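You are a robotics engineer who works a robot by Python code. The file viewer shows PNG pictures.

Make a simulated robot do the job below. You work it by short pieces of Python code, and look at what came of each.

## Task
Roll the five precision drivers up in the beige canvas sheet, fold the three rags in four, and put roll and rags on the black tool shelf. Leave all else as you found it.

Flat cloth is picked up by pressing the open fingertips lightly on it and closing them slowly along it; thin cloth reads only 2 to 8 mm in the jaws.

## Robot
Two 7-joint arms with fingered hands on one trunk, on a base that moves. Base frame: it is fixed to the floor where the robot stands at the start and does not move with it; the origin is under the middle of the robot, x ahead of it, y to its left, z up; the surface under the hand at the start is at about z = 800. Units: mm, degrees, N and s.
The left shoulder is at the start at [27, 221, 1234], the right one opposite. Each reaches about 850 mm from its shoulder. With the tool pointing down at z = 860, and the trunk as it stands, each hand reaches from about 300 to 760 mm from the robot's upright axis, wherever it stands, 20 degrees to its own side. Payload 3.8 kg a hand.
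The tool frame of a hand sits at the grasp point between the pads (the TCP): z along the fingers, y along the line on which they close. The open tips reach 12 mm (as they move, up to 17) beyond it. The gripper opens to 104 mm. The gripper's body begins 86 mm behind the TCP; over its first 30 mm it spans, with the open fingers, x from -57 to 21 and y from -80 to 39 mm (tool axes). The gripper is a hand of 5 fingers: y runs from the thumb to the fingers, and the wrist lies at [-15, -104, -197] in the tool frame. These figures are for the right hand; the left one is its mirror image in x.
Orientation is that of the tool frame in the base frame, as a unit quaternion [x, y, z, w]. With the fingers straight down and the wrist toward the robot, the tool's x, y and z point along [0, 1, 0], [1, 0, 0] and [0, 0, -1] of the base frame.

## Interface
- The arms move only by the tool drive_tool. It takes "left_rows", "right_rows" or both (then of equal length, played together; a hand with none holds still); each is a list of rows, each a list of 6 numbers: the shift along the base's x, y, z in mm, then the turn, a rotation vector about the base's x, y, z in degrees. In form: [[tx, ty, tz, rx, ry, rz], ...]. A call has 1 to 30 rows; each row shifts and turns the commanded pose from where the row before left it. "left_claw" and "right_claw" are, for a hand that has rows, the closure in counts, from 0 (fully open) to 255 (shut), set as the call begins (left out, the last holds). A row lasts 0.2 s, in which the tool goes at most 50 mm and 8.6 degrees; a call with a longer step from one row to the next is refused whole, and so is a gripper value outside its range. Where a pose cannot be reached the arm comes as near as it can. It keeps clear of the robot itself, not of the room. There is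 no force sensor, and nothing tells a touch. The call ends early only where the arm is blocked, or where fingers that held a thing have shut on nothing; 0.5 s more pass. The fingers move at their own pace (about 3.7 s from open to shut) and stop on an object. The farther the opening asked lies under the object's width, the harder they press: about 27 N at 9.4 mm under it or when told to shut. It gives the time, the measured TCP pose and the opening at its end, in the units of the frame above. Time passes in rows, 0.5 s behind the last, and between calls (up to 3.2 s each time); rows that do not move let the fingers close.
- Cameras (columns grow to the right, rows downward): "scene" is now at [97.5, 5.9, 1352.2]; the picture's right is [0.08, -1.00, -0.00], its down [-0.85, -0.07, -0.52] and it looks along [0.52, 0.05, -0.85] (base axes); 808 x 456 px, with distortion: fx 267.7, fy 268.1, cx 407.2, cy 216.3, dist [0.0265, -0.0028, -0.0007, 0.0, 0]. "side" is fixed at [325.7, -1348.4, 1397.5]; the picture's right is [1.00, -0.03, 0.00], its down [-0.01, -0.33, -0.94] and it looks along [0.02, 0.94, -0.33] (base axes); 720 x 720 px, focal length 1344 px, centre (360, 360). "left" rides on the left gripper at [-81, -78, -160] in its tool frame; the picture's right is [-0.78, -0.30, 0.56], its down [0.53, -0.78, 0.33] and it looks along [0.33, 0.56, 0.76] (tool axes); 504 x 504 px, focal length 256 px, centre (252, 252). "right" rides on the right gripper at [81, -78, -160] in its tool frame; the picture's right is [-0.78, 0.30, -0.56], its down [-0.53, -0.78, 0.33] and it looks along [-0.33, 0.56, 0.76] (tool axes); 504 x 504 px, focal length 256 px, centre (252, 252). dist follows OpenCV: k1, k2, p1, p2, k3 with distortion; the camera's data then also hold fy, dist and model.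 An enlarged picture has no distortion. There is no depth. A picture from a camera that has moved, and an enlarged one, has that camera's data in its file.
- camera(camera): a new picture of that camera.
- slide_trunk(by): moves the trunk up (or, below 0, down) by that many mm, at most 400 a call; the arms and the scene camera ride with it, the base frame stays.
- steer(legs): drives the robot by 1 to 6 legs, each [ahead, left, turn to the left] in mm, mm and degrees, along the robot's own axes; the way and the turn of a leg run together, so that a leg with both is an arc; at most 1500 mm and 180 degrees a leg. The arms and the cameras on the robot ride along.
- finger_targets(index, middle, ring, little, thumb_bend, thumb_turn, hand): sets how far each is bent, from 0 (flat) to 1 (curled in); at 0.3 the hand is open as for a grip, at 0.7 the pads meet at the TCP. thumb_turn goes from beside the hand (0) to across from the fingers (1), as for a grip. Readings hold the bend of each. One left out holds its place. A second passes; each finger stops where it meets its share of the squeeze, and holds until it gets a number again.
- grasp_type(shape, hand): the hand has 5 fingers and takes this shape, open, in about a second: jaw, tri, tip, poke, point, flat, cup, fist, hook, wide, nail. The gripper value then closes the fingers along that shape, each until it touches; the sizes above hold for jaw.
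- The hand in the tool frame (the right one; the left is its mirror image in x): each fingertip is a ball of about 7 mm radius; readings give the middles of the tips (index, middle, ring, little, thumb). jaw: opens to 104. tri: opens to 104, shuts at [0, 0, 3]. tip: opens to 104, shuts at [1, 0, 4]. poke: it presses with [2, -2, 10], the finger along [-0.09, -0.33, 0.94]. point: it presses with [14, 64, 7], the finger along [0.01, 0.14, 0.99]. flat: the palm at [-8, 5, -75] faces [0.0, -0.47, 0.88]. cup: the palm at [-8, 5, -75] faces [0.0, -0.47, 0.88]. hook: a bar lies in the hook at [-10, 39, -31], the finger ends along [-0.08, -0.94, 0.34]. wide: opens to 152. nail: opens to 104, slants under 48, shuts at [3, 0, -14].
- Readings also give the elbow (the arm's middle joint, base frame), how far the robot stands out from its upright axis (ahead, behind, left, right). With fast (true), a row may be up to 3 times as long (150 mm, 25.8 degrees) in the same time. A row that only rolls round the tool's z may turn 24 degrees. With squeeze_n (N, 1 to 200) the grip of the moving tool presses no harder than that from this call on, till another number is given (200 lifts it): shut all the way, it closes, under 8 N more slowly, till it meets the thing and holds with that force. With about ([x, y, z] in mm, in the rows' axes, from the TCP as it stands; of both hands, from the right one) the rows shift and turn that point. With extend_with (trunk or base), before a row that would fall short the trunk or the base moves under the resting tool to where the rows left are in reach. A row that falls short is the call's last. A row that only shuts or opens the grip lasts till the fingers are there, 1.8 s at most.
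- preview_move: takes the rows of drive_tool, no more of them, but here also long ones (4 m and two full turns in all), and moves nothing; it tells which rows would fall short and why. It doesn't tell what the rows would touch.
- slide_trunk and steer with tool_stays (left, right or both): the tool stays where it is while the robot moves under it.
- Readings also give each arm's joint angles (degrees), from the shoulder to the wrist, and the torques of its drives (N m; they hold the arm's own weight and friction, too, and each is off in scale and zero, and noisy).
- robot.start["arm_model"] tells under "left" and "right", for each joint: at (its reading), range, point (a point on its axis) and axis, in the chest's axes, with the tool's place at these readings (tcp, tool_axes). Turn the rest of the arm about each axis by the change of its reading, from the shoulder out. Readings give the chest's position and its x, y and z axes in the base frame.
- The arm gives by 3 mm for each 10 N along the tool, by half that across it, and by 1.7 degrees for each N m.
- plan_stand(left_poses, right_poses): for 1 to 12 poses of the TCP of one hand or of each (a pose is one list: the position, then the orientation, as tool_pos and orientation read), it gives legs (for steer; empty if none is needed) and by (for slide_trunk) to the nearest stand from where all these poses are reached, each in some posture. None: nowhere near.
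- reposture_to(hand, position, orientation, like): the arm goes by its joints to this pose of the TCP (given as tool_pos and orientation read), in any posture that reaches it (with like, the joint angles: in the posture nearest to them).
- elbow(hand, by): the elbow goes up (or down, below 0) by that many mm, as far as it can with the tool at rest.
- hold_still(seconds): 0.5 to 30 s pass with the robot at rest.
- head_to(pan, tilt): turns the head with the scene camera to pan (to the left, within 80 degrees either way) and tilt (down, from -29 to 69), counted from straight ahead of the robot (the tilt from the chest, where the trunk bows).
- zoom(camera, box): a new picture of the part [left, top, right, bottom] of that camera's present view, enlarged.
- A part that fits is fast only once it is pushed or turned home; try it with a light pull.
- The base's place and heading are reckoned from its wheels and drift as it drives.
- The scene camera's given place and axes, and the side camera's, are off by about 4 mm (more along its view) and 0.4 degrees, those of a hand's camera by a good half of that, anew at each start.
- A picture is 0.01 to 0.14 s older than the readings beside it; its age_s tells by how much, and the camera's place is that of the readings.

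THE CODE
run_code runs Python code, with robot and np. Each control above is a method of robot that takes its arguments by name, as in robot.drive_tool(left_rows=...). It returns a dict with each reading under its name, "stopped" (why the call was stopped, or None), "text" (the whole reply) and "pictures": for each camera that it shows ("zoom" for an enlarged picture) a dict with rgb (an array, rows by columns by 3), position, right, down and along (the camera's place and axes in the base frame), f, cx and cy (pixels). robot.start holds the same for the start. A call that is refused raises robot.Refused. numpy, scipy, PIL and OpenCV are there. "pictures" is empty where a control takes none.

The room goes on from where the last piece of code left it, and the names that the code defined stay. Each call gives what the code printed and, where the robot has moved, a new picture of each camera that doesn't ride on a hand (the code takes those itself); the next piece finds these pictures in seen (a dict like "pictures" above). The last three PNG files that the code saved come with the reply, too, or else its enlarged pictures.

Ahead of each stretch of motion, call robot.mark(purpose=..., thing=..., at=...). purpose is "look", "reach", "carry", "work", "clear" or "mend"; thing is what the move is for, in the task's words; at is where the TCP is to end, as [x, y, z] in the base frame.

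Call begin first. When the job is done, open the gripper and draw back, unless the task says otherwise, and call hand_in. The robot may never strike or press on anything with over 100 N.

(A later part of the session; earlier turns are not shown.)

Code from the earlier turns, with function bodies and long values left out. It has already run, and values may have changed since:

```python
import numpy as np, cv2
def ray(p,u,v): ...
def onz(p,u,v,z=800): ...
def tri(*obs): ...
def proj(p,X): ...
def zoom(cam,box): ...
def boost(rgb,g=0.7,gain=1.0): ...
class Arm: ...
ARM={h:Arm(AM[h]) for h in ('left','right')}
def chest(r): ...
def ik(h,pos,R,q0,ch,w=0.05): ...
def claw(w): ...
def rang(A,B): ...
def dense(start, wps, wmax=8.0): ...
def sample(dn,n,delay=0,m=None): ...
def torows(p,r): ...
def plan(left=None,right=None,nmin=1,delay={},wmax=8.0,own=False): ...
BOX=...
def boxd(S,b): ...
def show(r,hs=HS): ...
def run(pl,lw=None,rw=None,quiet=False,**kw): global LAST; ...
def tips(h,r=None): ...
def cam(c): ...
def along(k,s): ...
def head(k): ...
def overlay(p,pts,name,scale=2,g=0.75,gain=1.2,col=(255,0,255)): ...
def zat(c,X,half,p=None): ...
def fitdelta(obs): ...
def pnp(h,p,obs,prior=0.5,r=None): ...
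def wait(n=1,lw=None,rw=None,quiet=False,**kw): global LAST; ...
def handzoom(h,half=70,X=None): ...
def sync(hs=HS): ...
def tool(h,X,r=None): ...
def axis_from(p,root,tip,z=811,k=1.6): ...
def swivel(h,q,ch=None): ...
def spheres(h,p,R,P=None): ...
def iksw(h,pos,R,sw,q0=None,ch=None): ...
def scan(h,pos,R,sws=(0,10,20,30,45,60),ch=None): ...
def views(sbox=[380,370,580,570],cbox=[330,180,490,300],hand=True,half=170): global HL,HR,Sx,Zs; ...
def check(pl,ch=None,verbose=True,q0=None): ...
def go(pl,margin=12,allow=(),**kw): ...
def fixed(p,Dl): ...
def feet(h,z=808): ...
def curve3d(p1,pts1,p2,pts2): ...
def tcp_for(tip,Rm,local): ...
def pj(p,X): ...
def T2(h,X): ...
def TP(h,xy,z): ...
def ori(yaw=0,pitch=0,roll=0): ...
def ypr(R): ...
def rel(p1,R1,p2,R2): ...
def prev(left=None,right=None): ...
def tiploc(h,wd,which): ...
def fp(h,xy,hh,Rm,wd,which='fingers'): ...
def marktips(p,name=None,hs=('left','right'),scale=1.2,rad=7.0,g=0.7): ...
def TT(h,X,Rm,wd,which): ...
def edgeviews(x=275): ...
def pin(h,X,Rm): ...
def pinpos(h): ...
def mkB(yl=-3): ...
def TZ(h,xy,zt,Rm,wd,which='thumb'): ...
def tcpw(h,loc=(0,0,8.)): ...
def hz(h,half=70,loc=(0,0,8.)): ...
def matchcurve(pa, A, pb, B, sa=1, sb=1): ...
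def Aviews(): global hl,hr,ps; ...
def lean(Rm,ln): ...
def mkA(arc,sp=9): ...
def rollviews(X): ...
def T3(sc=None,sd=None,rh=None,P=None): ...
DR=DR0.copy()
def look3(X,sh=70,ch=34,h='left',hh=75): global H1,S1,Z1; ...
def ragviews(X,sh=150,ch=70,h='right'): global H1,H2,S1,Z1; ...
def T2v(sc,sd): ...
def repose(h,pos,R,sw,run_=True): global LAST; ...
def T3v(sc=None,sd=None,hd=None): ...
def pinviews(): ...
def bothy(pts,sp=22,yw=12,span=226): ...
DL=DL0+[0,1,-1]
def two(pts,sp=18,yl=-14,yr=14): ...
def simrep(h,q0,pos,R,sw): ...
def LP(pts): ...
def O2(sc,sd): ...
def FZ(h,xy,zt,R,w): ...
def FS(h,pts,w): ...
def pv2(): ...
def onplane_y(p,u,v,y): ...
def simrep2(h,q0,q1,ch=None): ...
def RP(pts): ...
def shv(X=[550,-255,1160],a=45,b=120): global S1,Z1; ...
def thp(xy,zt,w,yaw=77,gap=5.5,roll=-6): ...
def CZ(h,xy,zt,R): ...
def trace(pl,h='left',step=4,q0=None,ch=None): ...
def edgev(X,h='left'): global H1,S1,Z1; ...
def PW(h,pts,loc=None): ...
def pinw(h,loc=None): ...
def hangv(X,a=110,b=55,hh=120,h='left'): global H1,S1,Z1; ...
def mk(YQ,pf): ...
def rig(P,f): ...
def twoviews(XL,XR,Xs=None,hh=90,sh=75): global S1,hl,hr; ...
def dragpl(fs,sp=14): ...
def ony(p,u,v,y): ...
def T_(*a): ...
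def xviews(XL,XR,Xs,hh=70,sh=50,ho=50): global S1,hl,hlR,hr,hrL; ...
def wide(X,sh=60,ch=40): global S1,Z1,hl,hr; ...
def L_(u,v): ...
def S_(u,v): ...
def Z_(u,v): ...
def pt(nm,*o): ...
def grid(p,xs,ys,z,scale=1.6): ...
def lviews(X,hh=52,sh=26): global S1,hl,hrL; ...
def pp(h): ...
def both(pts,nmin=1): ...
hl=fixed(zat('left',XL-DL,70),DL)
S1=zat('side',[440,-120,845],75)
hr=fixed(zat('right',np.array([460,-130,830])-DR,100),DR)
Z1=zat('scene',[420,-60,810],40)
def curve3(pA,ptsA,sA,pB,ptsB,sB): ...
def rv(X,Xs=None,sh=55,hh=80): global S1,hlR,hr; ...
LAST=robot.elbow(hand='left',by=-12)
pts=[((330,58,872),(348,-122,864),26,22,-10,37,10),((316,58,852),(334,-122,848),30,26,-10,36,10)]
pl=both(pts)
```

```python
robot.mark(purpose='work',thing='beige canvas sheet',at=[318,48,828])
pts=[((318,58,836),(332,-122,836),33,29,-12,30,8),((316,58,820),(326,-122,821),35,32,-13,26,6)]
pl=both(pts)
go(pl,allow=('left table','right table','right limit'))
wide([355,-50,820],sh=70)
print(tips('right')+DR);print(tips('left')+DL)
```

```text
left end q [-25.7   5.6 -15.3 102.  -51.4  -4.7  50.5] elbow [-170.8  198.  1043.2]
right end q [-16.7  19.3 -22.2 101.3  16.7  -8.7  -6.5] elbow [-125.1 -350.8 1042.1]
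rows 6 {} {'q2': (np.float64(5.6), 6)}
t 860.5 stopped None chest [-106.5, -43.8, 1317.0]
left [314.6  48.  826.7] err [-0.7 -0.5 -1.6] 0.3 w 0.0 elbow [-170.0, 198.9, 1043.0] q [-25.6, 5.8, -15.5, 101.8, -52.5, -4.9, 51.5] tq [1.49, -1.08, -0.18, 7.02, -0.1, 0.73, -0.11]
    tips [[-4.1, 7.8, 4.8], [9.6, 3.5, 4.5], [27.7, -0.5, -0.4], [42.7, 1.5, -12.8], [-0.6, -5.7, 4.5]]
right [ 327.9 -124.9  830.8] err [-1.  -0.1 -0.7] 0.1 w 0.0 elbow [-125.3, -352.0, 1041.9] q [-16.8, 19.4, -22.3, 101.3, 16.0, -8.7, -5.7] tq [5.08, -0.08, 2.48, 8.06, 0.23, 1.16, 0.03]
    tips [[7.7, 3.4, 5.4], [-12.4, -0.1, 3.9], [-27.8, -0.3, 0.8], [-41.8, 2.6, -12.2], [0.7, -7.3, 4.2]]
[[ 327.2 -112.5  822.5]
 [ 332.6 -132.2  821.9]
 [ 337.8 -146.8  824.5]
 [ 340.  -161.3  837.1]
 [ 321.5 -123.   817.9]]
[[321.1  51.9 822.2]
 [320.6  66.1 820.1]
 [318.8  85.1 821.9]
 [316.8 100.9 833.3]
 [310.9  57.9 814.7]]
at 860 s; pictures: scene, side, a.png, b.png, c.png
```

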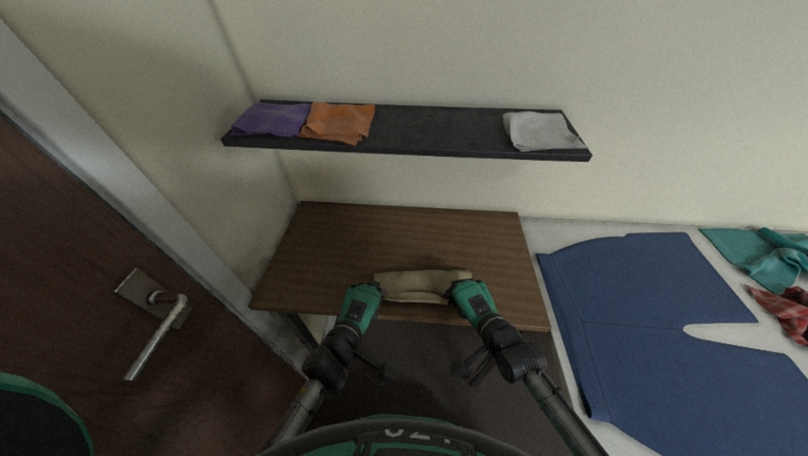

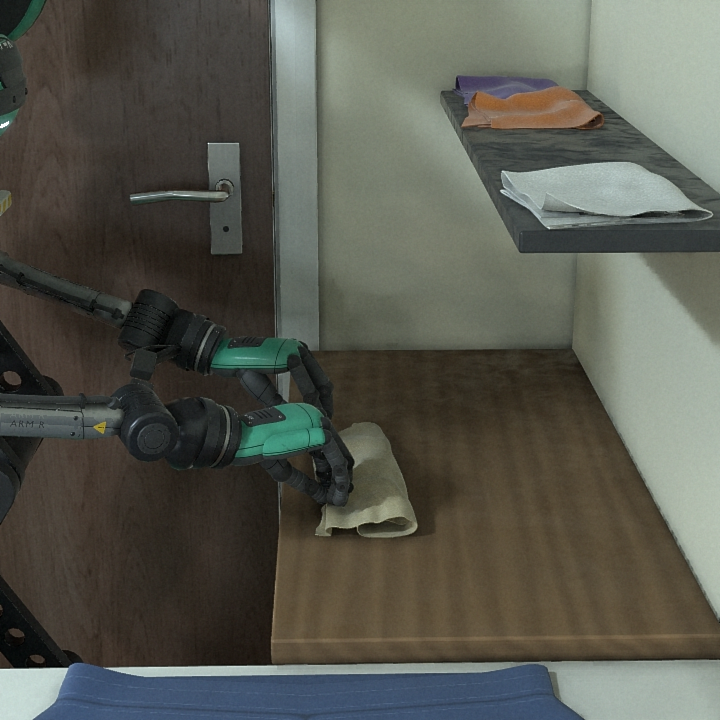

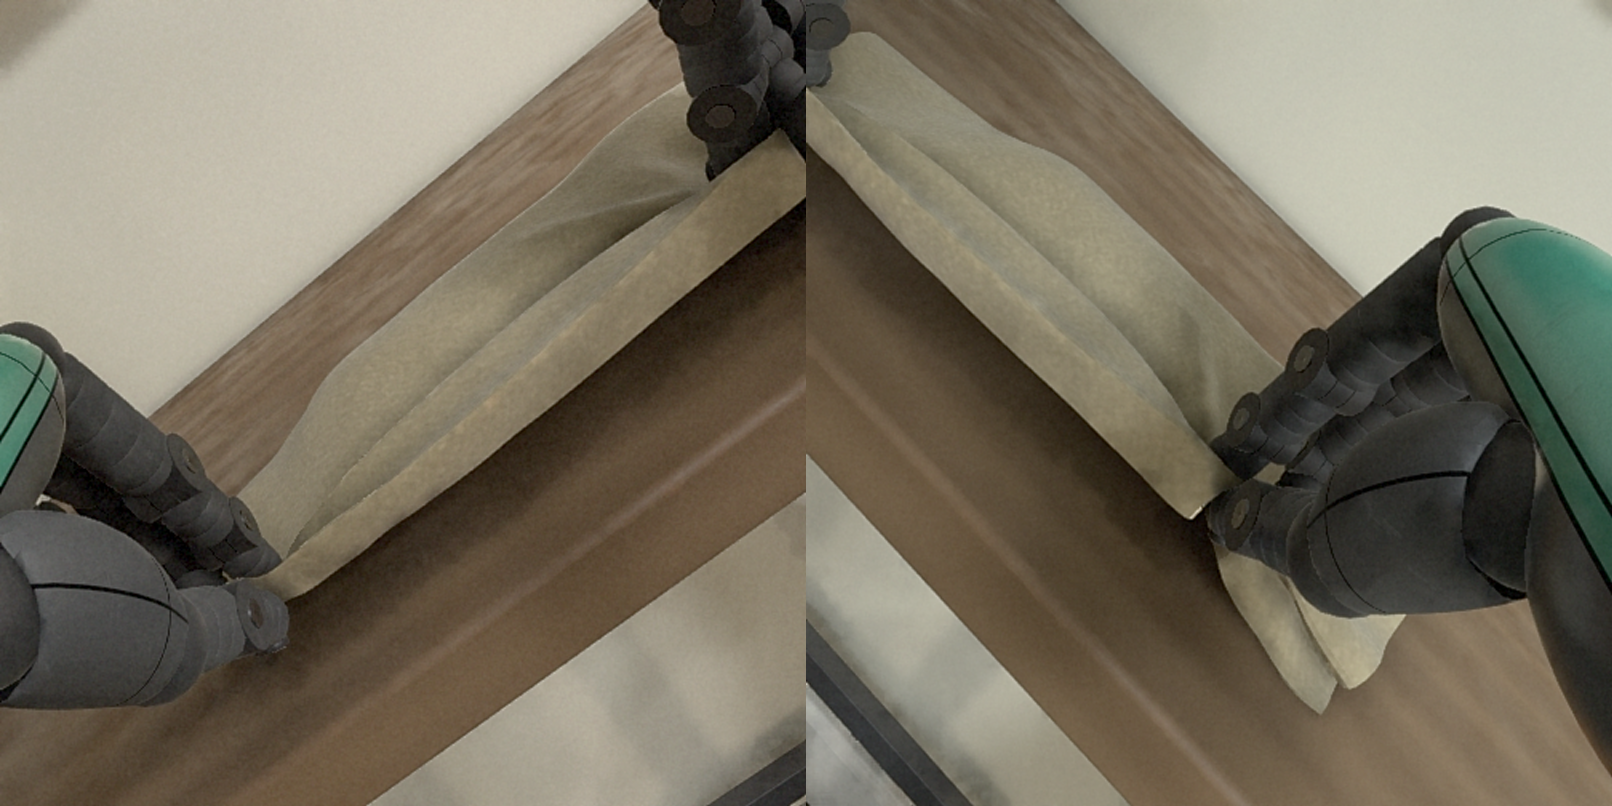

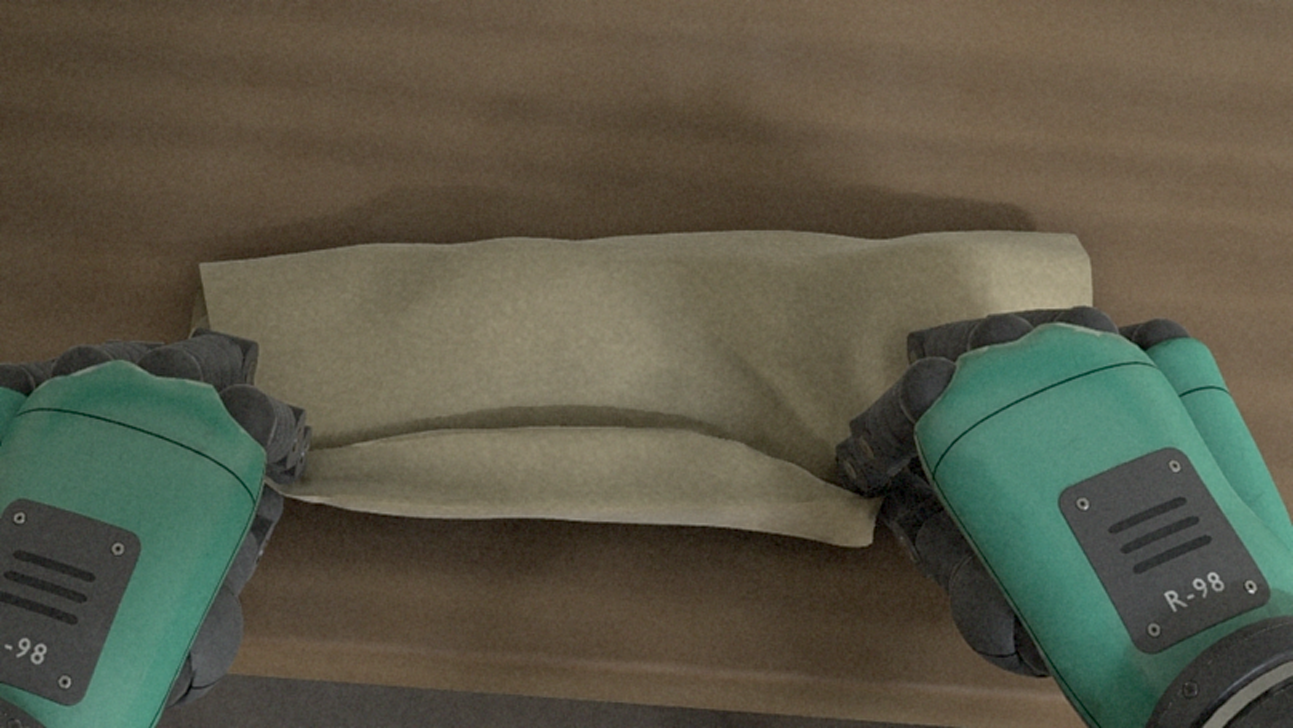

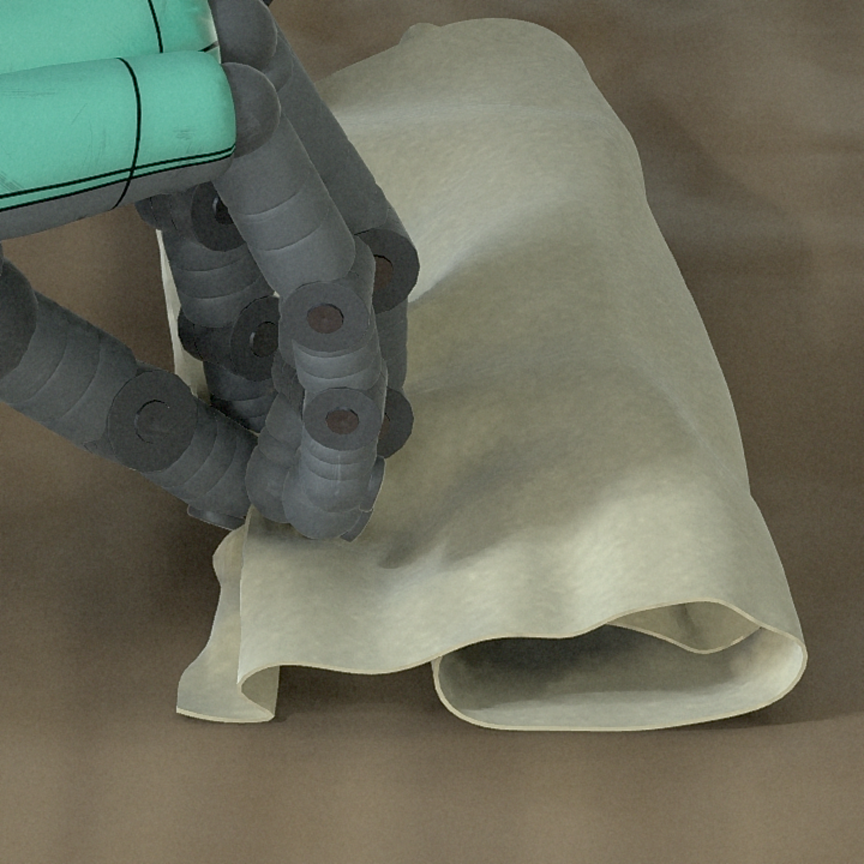

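```python
robot.mark(purpose='work',thing='beige canvas sheet',at=[302,48,824])
pl=both([((303,58,817),(316,-123,817),35,33,-13,24,5)])
go(pl,allow=('left table','right table','right limit'))
wide([350,-50,820],sh=70)
```

```text
left end q [-28.4   3.7 -13.9 102.7 -53.9  -2.5  50.8] elbow [-183.4  189.3 1047.7]
right end q [-19.9  16.6 -20.4 101.5  14.   -6.3  -6.7] elbow [-141.1 -338.3 1042.3]
rows 4 {} {'q2': (np.float64(3.7), 4)}
t 861.7 stopped None chest [-106.5, -43.9, 1317.0]
left [301.9  48.4 823.1] err [-0.4 -0.1 -2.2] 0.3 w 0.0 elbow [-183.1, 189.1, 1047.9] q [-28.3, 3.6, -13.8, 102.4, -54.0, -2.4, 50.5] tq [1.19, -0.84, -0.67, 6.99, 0.0, 0.62, -0.04]
    tips [[-4.1, 7.8, 4.8], [9.6, 3.5, 4.5], [27.7, -0.5, -0.4], [42.7, 1.5, -12.8], [-0.6, -5.7, 4.5]]
right [ 317.7 -126.2  826.6] err [-1.1 -0.3 -0.9] 0.1 w 0.0 elbow [-142.2, -336.9, 1042.9] q [-20.2, 16.4, -20.3, 101.4, 13.8, -6.1, -6.8] tq [4.84, -0.34, 2.54, 7.3, 0.14, 1.23, 0.0]
    tips [[7.7, 3.4, 5.4], [-12.4, -0.1, 3.9], [-27.8, -0.3, 0.8], [-41.8, 2.6, -12.2], [0.7, -7.3, 4.2]]
at 862 s; pictures: scene, side, a.png, b.png, c.png
```

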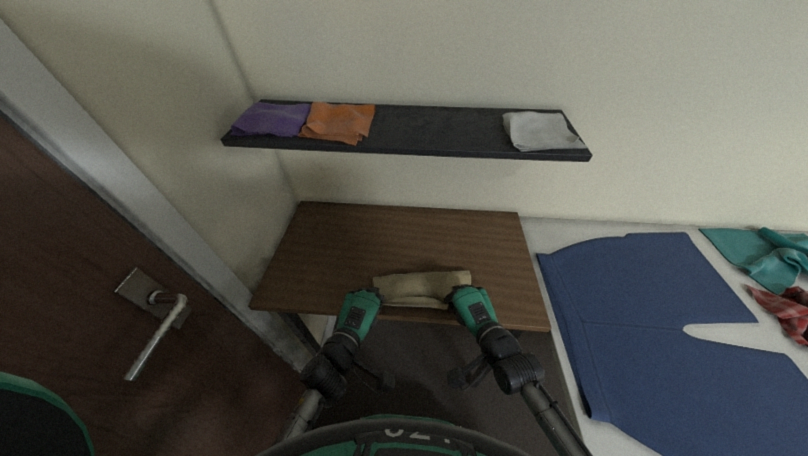

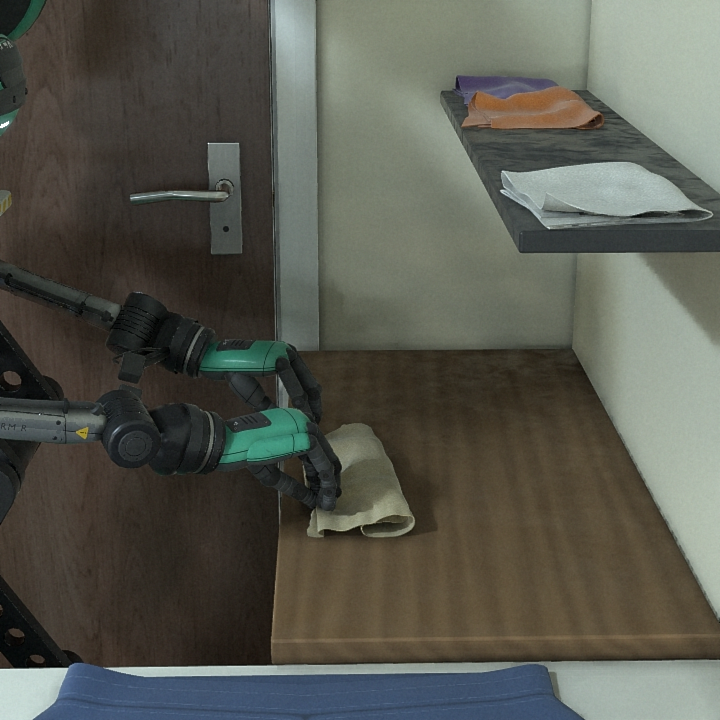

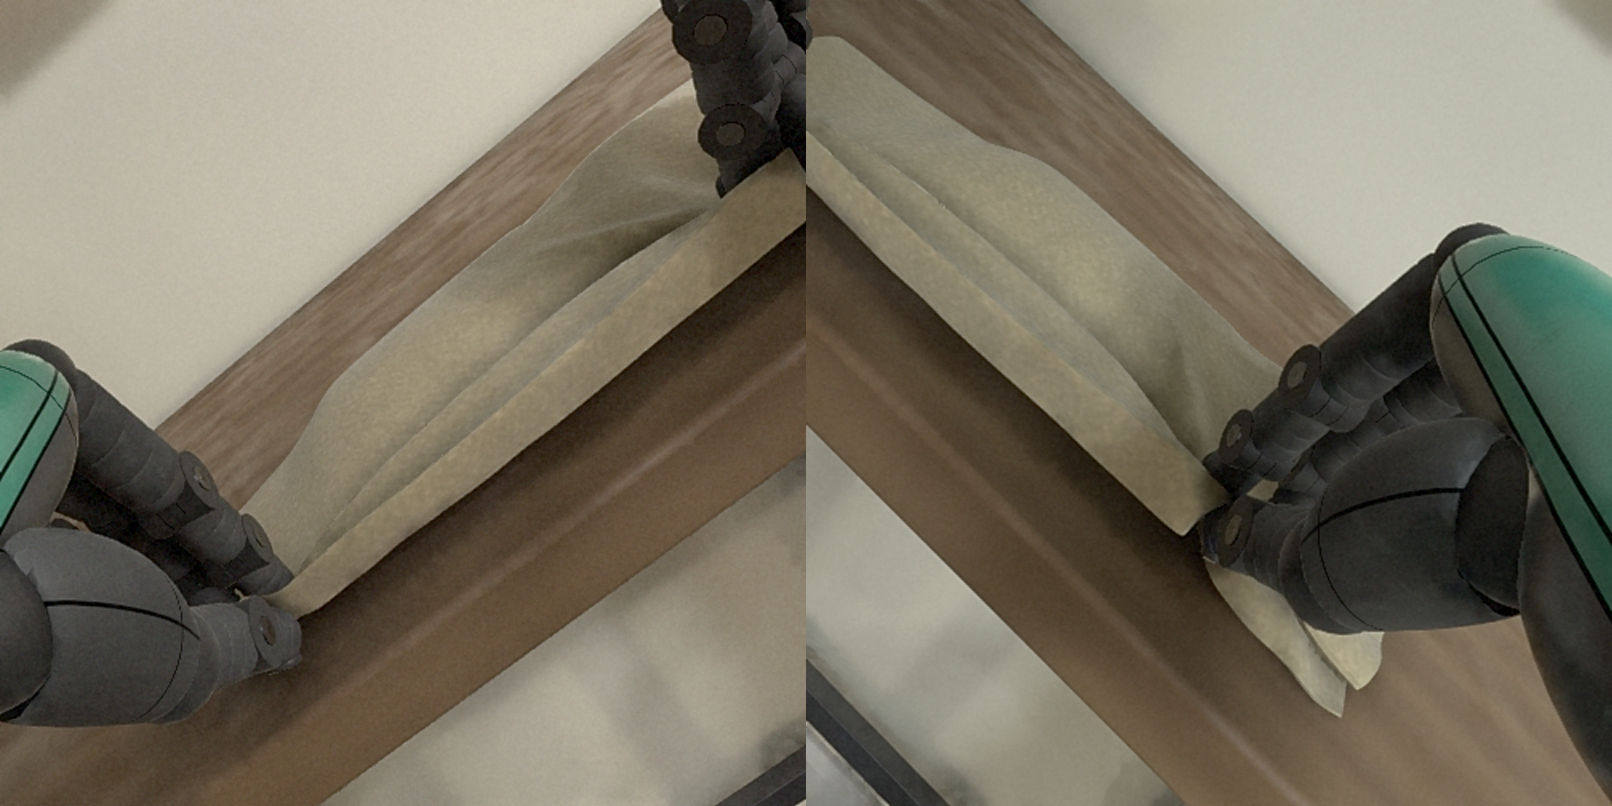

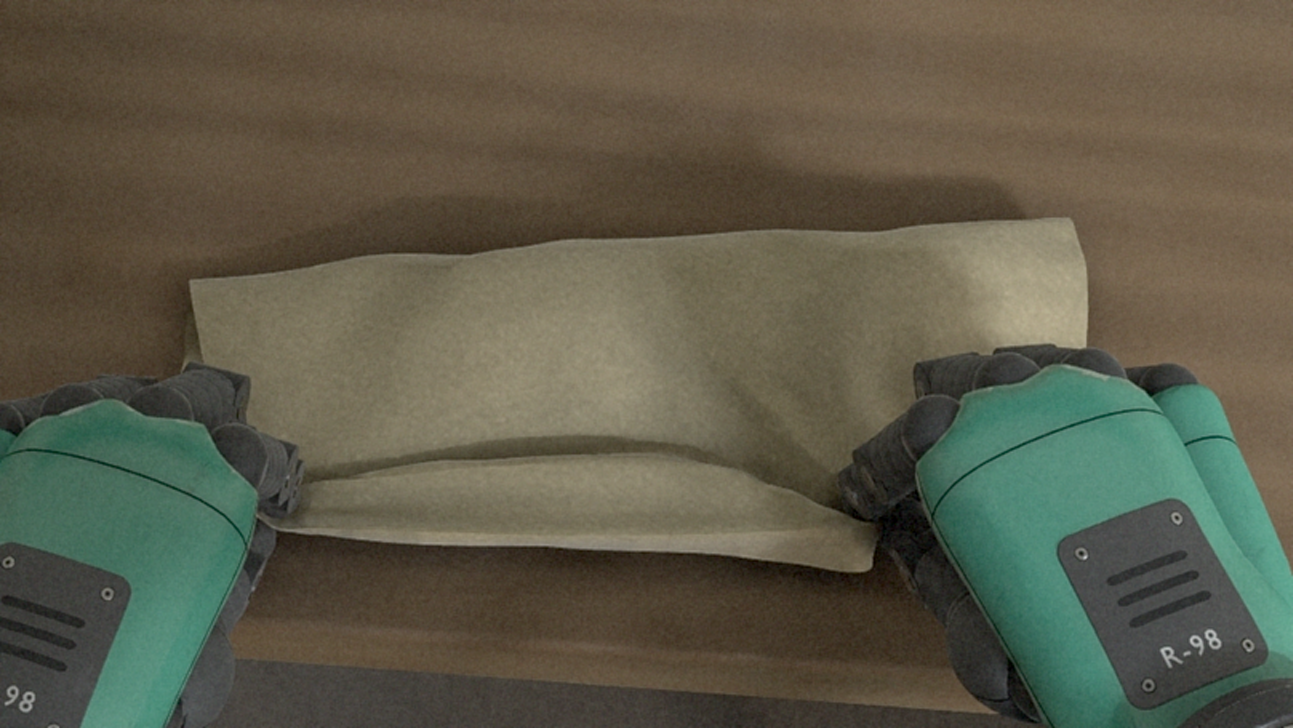

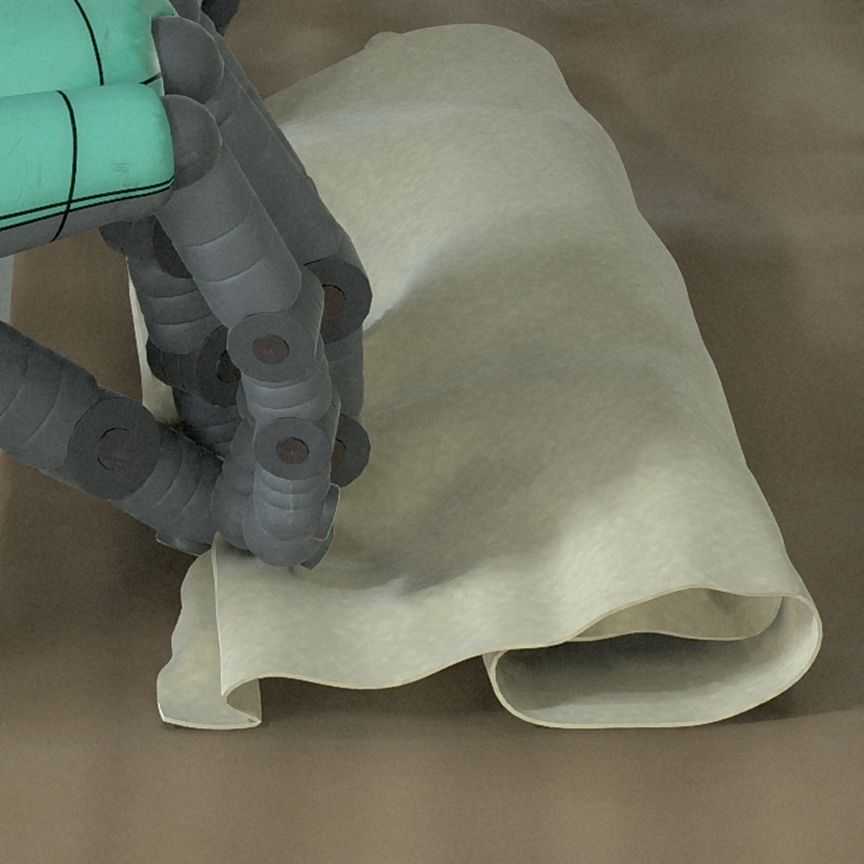

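```python
robot.mark(purpose='clear',thing='beige canvas sheet',at=[298,45,870])
pl=both([((300,58,821),(313,-123,821),35,33,-13,24,3)],nmin=4)
go(pl,lw=22,rw=22,allow=('left table','right table','right limit'))
pl=both([((286,58,826),(298,-123,826),33,31,-13,24,9),((286,56,846),(298,-125,846),30,28,-13,24,14),((305,52,880),(318,-130,880),26,24,-12,24,20)])
go(pl,allow=('left table','right table','right limit'))
wide([350,-50,815],sh=70)
```

```text
left end q [-29.    4.4 -14.3 104.  -53.5  -3.2  50.8] elbow [-186.5  192.3 1049.3]
right end q [-20.8  16.6 -20.1 102.8  13.8  -6.9  -6.8] elbow [-145.1 -338.5 1043.5]
rows 4 {} {'q2': (np.float64(3.7), 0)}
t 863.6 stopped None chest [-106.5, -43.8, 1317.0]
left [298.8  47.6 828.5] err [-0.5 -0.9 -0.8] 0.2 w 21.3 elbow [-186.0, 191.9, 1049.1] q [-29.0, 4.3, -14.4, 103.9, -53.5, -3.4, 50.5] tq [-1.03, -0.08, -0.86, 5.57, 0.02, 0.24, -0.11]
    tips [[-5.4, 18.3, 4.6], [10.8, 18.3, 4.1], [26.5, 19.7, 0.7], [42.7, 20.1, -13.4], [-0.2, -18.8, 3.2]]
right [ 314.8 -125.5  830.4] err [-1.   0.4 -1.1] 0.2 w 23.4 elbow [-146.0, -337.3, 1044.0] q [-21.0, 16.3, -20.0, 102.7, 13.5, -6.7, -6.9] tq [3.53, -0.22, 2.48, 7.89, 0.07, 1.19, 0.02]
    tips [[6.1, 18.8, 3.6], [-10.8, 16.8, 3.8], [-28.4, 18.1, -0.1], [-41.6, 21.3, -13.1], [0.3, -18.3, 3.1]]
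left end q [-20.7  22.1 -27.6 119.2 -28.4 -34.1  41.8] elbow [-142.8  274.3 1050.4]
right end q [-19.9  15.1 -16.5 117.2  12.3 -32.   -5.3] elbow [-141.  -333.  1040.9]
rows 7 {'hands': (49, (14, 14), 7)} {'q2': (np.float64(4.4), 0)}
t 865.5 stopped None chest [-106.4, -43.8, 1316.9]
left [304.9  41.8 887.4] err [ 0.1 -0.6 -1.2] 0.3 w 21.8 elbow [-137.0, 282.1, 1051.8] q [-19.6, 23.8, -29.2, 119.0, -30.4, -34.9, 45.3] tq [2.52, 1.32, 1.4, 7.41, -0.44, 0.78, 0.0]
    tips [[-5.4, 18.3, 4.6], [10.8, 18.3, 4.1], [26.5, 19.7, 0.7], [42.7, 20.1, -13.4], [-0.2, -18.8, 3.2]]
right [ 320.5 -132.4  889.6] err [-1.   0.1 -0.8] 0.1 w 23.2 elbow [-142.9, -332.0, 1040.9] q [-20.3, 15.0, -16.3, 117.3, 12.3, -31.7, -5.5] tq [4.75, -0.04, 2.18, 7.68, 0.2, 1.13, 0.04]
    tips [[6.1, 18.8, 3.6], [-10.8, 16.8, 3.8], [-28.4, 18.1, -0.1], [-41.6, 21.3, -13.1], [0.3, -18.3, 3.1]]
at 865 s; pictures: scene, side, a.png, b.png, c.png
```

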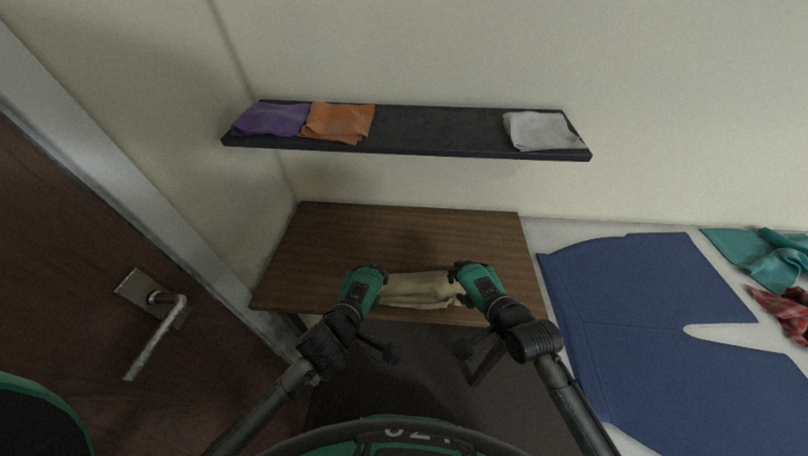

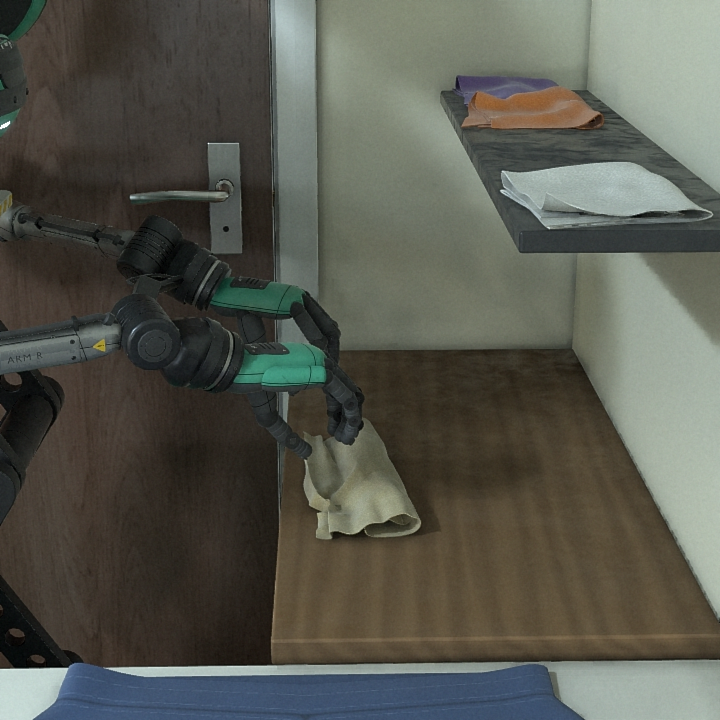

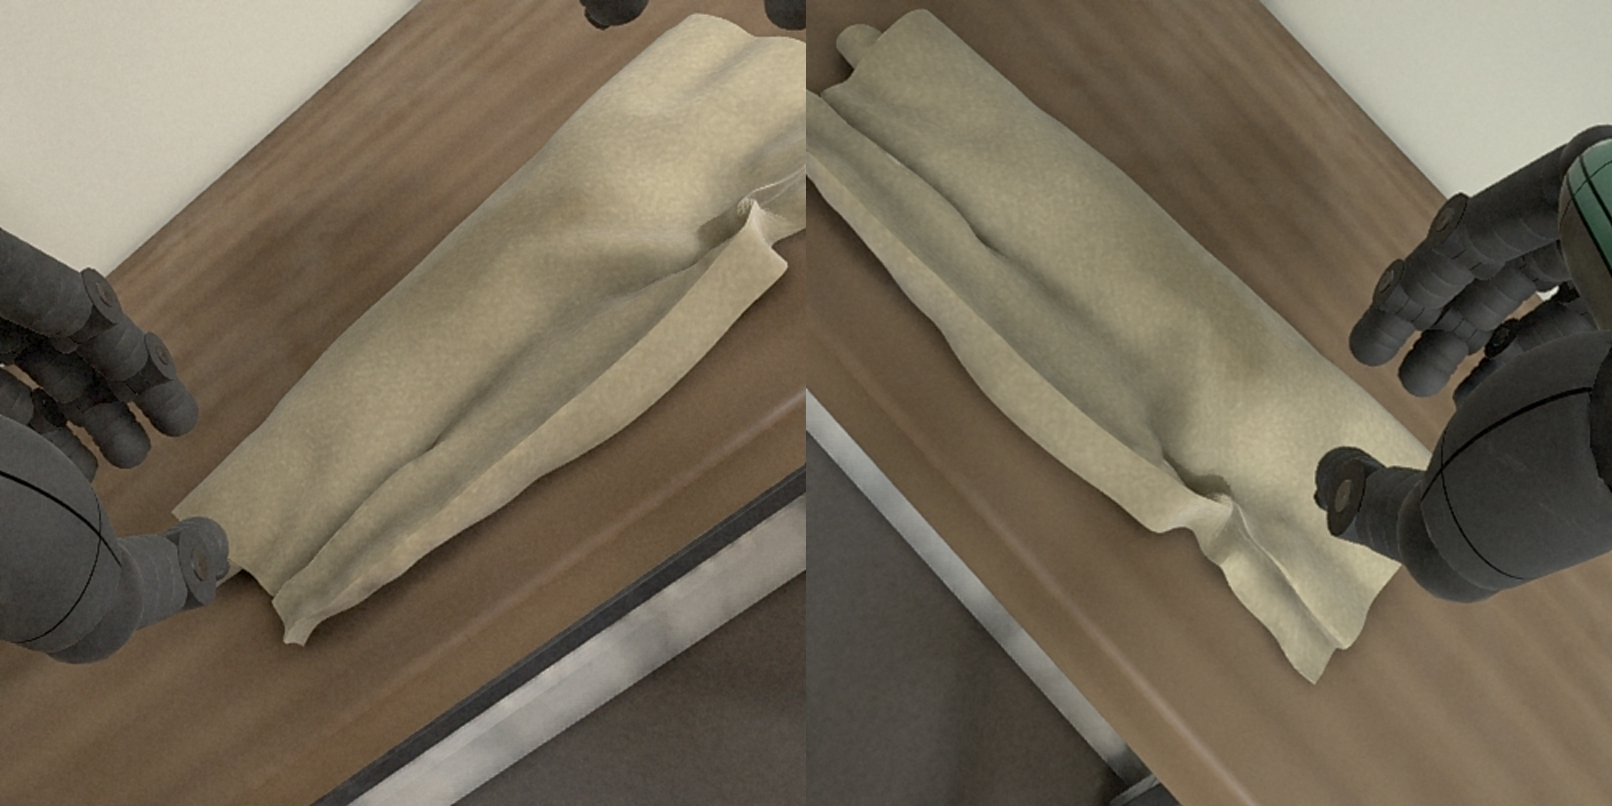

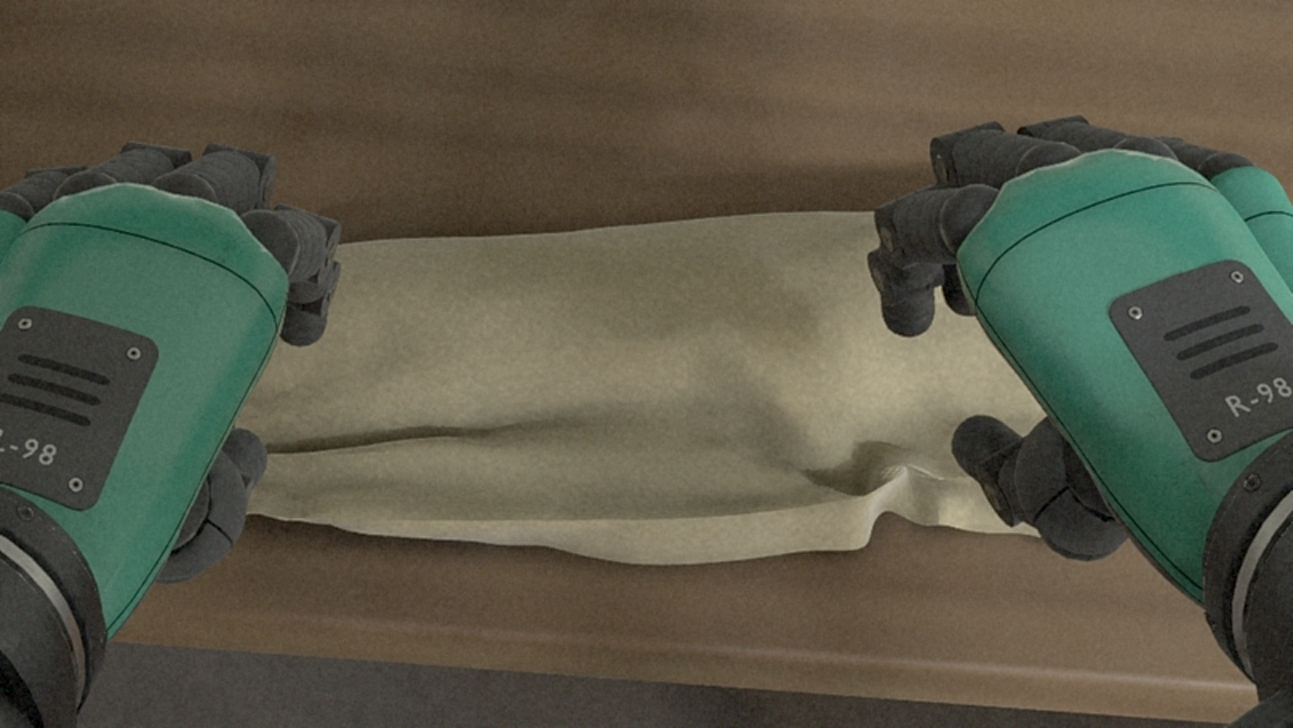

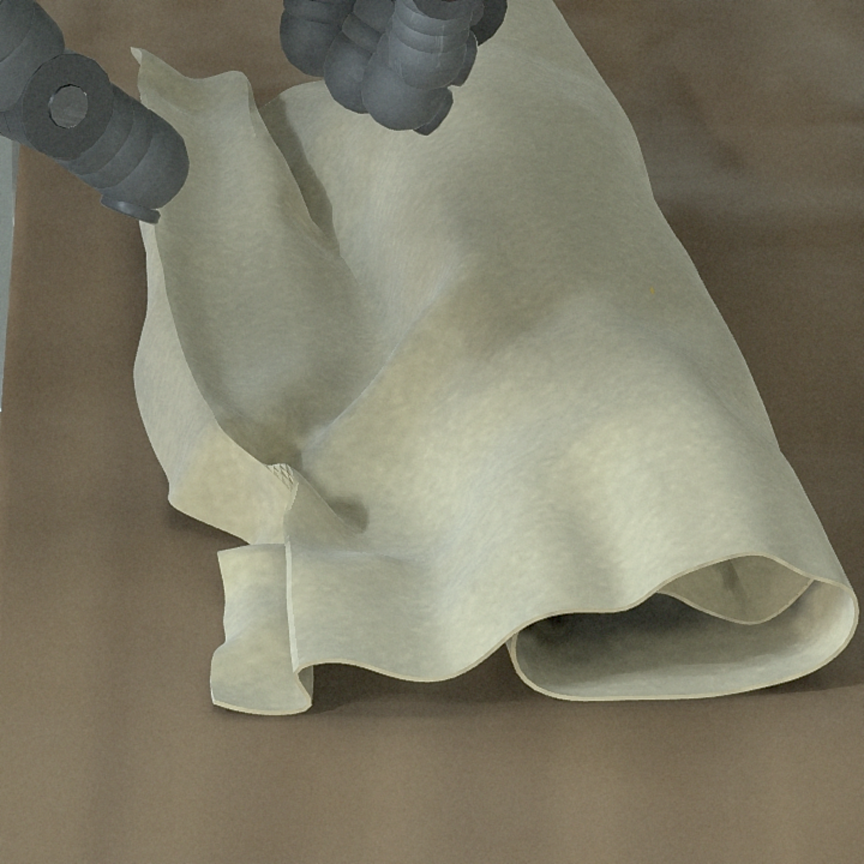

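```python
im=marktips(Z1,hs=(),scale=1.6)
for nm,(u,v,z) in {'far a':(345,244,818),'far b':(600,230,818),'far c':(870,211,818),'valley a':(300,448,808),'valley b':(500,425,808),'tail':(640,563,802),'tail2':(400,537,802),'knot':(890,470,815)}.items():
    print(nm,np.round(onz(Z1,u/1.6,v/1.6,z),1))
for nm,(u,v) in {'end far':(857,610),'end near':(510,645),'end bottom':(640,700),'end top':(750,555),'tail':(212,705),'crest':(297,668)}.items():
    print(nm,np.round(ony(S1,u/1.2,v/1.2,-183),1))
for nm,(u,v,z) in {'L end far':(174,512,818),'L end near':(243,570,815),'L tail':(295,643,808),'L far2':(280,410,818),'L far3':(350,330,818),'L far4':(480,205,818),'R end far':(695,15,818)}.items():
    print(nm,np.round(onz(hl,u/1.6,v/1.6,z),1))
for nm,(u,v,z) in {'L end far':(920,10,818),'L loop':(845,35,812),'R tail':(1315,683,800),'R near':(1400,570,815),'far':(1200,250,818),'far':(1400,425,818)}.items():
    print(nm,np.round(onz(hr,(u-806)/1.6,v/1.6,z),1))
hl2=fixed(zat('left',np.array([345,50,815])-DL,70),DL); marktips(hl2,'a.png',hs=(),scale=1.7)
hr2=fixed(zat('right',np.array([345,55,815])-DR,40),DR); marktips(hr2,'b.png',hs=(),scale=1.7)
S2=zat('side',[345,55,815],40); marktips(S2,'c.png',hs=())
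```

```text
far a [380.6  40.2 818. ]
far b [391.1 -34.4 818. ]
far c [ 403.8 -114.2  818. ]
valley a [320.6  45.9 808. ]
valley b [331.9  -9.5 808. ]
tail [297.3 -50.7 802. ]
tail2 [299.6  15.6 802. ]
knot [ 323.4 -118.2  815. ]
end far [ 414.8 -183.   818. ]
end near [ 360.6 -183.   812.6]
end bottom [ 381.  -183.   802.8]
end top [ 398.  -183.   827.7]
tail [ 314.  -183.   802.8]
crest [ 327.4 -183.   809.1]
L end far [377.2  86.  818. ]
L end near [334.   69.7 815. ]
L tail [304.5  65.5 808. ]
L far2 [385.6  30.8 818. ]
L far3 [397.6  -8.7 818. ]
L far4 [407.8 -76.6 818. ]
R end far [ 415.6 -179.1  818. ]
L end far [376.8  84.2 818. ]
L loop [347.5  79.2 812. ]
R tail [ 318.1 -179.2  800. ]
R near [ 361.4 -180.5  815. ]
far [ 415.1 -150.7  818. ]
at 865 s; pictures: a.png, b.png, c.png
```

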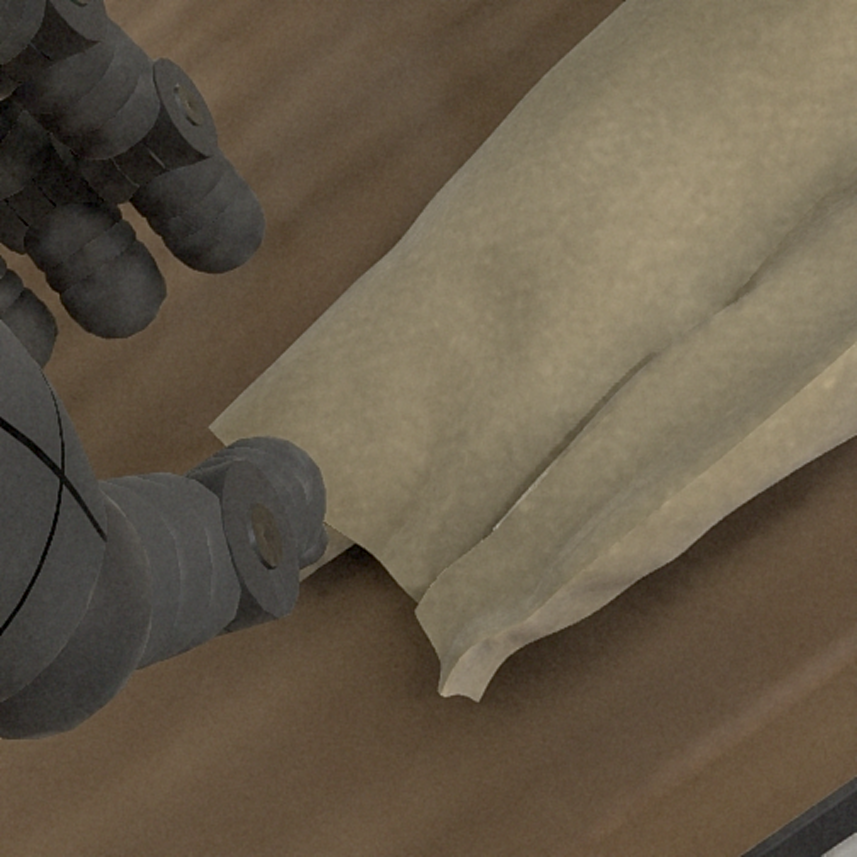

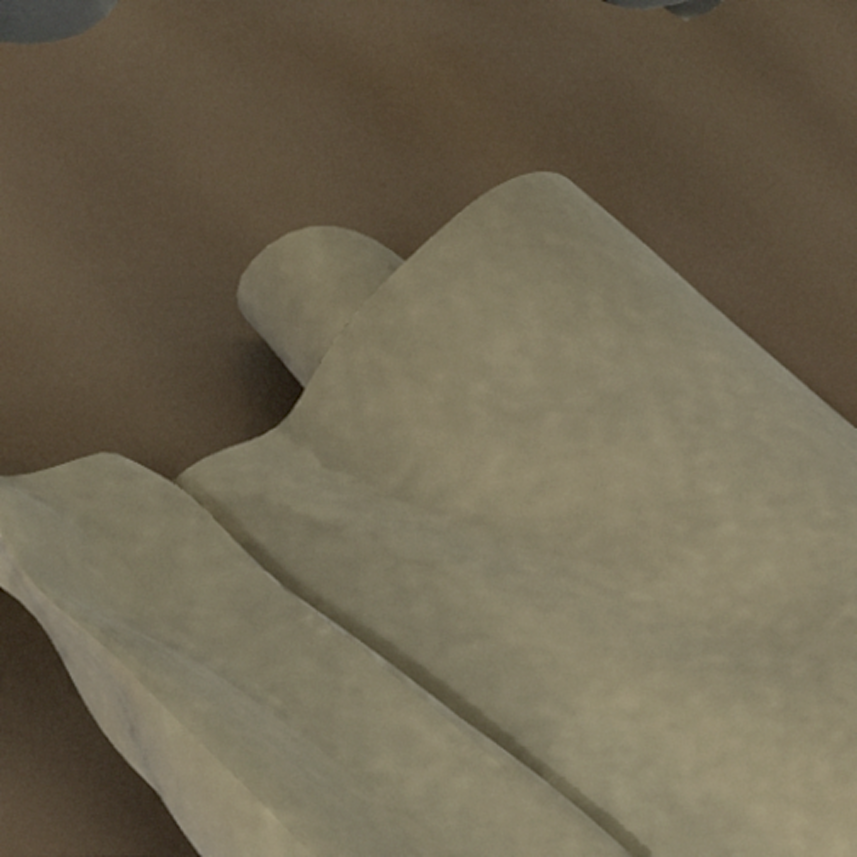

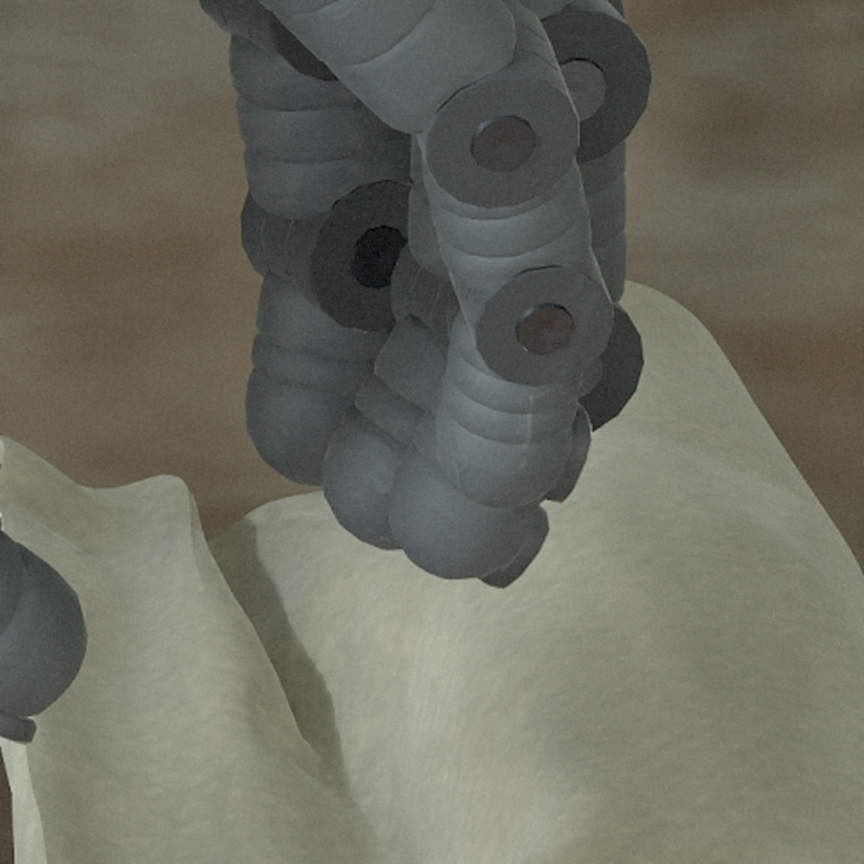

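```python
print(ARM['left'].rng, BOX)
RL=ori(-4,7);RR=ori(24,7)
gl=TZ('left',(325,45),816,RL,58);gr=TZ('right',(345,-156),815,RR,68)
print(gl,gr)
pl=plan(left=[(gl+[-8,0,48],ori(-6,12),16),(gl+[0,0,22],RL,12),(gl,RL,8)],right=[(gr+[-10,0,48],ori(24,12),16),(gr+[0,0,22],RR,12),(gr,RR,8)])
r=check(pl);trace(pl,'left',2);trace(pl,'right',3)
```

```text
[[ -66.  170.]
 [ -23.  147.]
 [-147.  147.]
 [   2.  144.]
 [-164.  164.]
 [-115.  115.]
 [-172.  172.]] {'shelf': ([475, -360, 1132], [665, 390, 1148]), 'back': ([665, -900, 0], [900, 900, 2500]), 'leftwall': ([-900, 405, 0], [900, 900, 2500]), 'lever': ([62, 350, 1004], [202, 420, 1027]), 'table': ([277, -360, 770], [665, 392, 798.5])}
[362.9  32.5 823.3] [ 385.4 -142.1  822.9]
left end q [  0.8  14.  -32.4  98.6 -13.3 -53.7  37.6] elbow [ -40.9  232.3 1029.4]
right end q [  1.3  11.2 -19.1  94.4  15.  -47.3  -6.1] elbow [ -36.7 -312.2 1028.5]
rows 10 {'hands': (5, (14, 14), 10)} {'q2': (np.float64(14.0), 10)}
0 [305.  42. 889.] E [-136.  284. 1052.] q [-19.  24. -29. 119. -30. -35.  45.] sw 16
2 [327.  37. 886.] E [-104.  275. 1042.] q [-12.  22. -31. 117. -22. -43.  41.] sw 18
4 [353.  33. 873.] E [ -61.  251. 1033.] q [ -3.  18. -32. 110. -15. -54.  37.] sw 17
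6 [362.  32. 852.] E [ -43.  238. 1030.] q [  0.  15. -32. 104. -12. -57.  36.] sw 17
8 [363.  32. 835.] E [ -41.  234. 1030.] q [  1.  14. -32. 101. -13. -56.  37.] sw 16
10 [363.  32. 823.] E [ -41.  232. 1029.] q [  1.  14. -32.  99. -13. -54.  38.] sw 16
0 [ 322. -133.  890.] E [-141. -332. 1041.] q [-20.  15. -16. 117.  12. -32.  -5.] sw 12
3 [ 359. -140.  882.] E [ -89. -328. 1031.] q [ -9.  14. -17. 111.  15. -43.  -5.] sw 14
6 [ 384. -142.  853.] E [ -42. -316. 1029.] q [  0.  12. -18. 100.  15. -51.  -5.] sw 15
9 [ 385. -142.  827.] E [ -37. -313. 1029.] q [  1.  11. -19.  95.  15. -48.  -6.] sw 14
10 [ 385. -142.  823.] E [ -37. -312. 1028.] q [  1.  11. -19.  94.  15. -47.  -6.] sw 14
at 865 s; pictures: none, as the robot has not moved
```

```python
RL=ori(-8,8);RR=ori(26,8)
gl=TZ('left',(325,50),816,RL,58);gr=TZ('right',(345,-157),815,RR,68)
robot.mark(purpose='reach',thing='roll of canvas with the drivers',at=[float(v) for v in gr])
pl=plan(left=[(gl+[-10,0,50],ori(-9,13),14),(gl+[0,0,24],RL,12),(gl,RL,8)],right=[(gr+[-12,0,50],ori(26,13),14),(gr+[0,0,24],RR,12),(gr,RR,8)])
go(pl,lw=58,rw=68,allow=('left table','right table','right limit'))
print(tips('right')+DR);print(tips('left')+DL)
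wide([370,-50,815],sh=70)
```

```text
left end q [  1.3  17.4 -33.6  99.4  -9.5 -50.9  35.5] elbow [ -38.7  249.  1033.3]
right end q [  1.4  13.1 -20.   94.6  18.  -45.8  -7.8] elbow [ -36.2 -321.4 1030.2]
rows 11 {'hands': (22, (14, 14), 11)} {'q2': (np.float64(17.4), 11)}
t 868.1 stopped None chest [-106.4, -43.9, 1316.9]
left [361.5  34.6 822.3] err [-1.  -0.3 -1.6] 0.1 w 56.4 elbow [-40.1, 247.8, 1032.8] q [1.1, 17.1, -33.4, 99.2, -9.7, -50.8, 35.2] tq [6.93, -0.14, 1.82, 6.43, -0.4, 0.64, -0.03]
    tips [[-5.7, 36.1, 4.1], [10.6, 35.8, 4.7], [27.2, 37.3, -0.1], [42.3, 38.7, -11.7], [-0.2, -36.9, 2.9]]
right [ 383.5 -141.9  822.8] err [-1.1 -0.  -0.8] 0.3 w 66.3 elbow [-36.1, -323.9, 1031.0] q [1.5, 13.7, -20.5, 94.6, 18.3, -45.8, -7.2] tq [8.54, -0.23, 3.49, 7.24, 0.19, 0.96, 0.11]
    tips [[5.8, 41.3, 4.7], [-10.9, 41.3, 4.1], [-27.5, 41.3, 0.9], [-43.2, 40.9, -12.0], [0.5, -41.6, 2.3]]
[[ 415.8 -115.4  818.2]
 [ 423.  -130.4  818.8]
 [ 430.  -145.5  821.9]
 [ 435.  -160.6  834.6]
 [ 344.  -156.5  809.4]]
[[395.2  33.9 818.2]
 [397.2  50.  817.6]
 [400.4  66.4 822.6]
 [402.3  81.3 834.3]
 [324.2  49.5 809.3]]
at 868 s; pictures: scene, side, a.png, b.png, c.png
```

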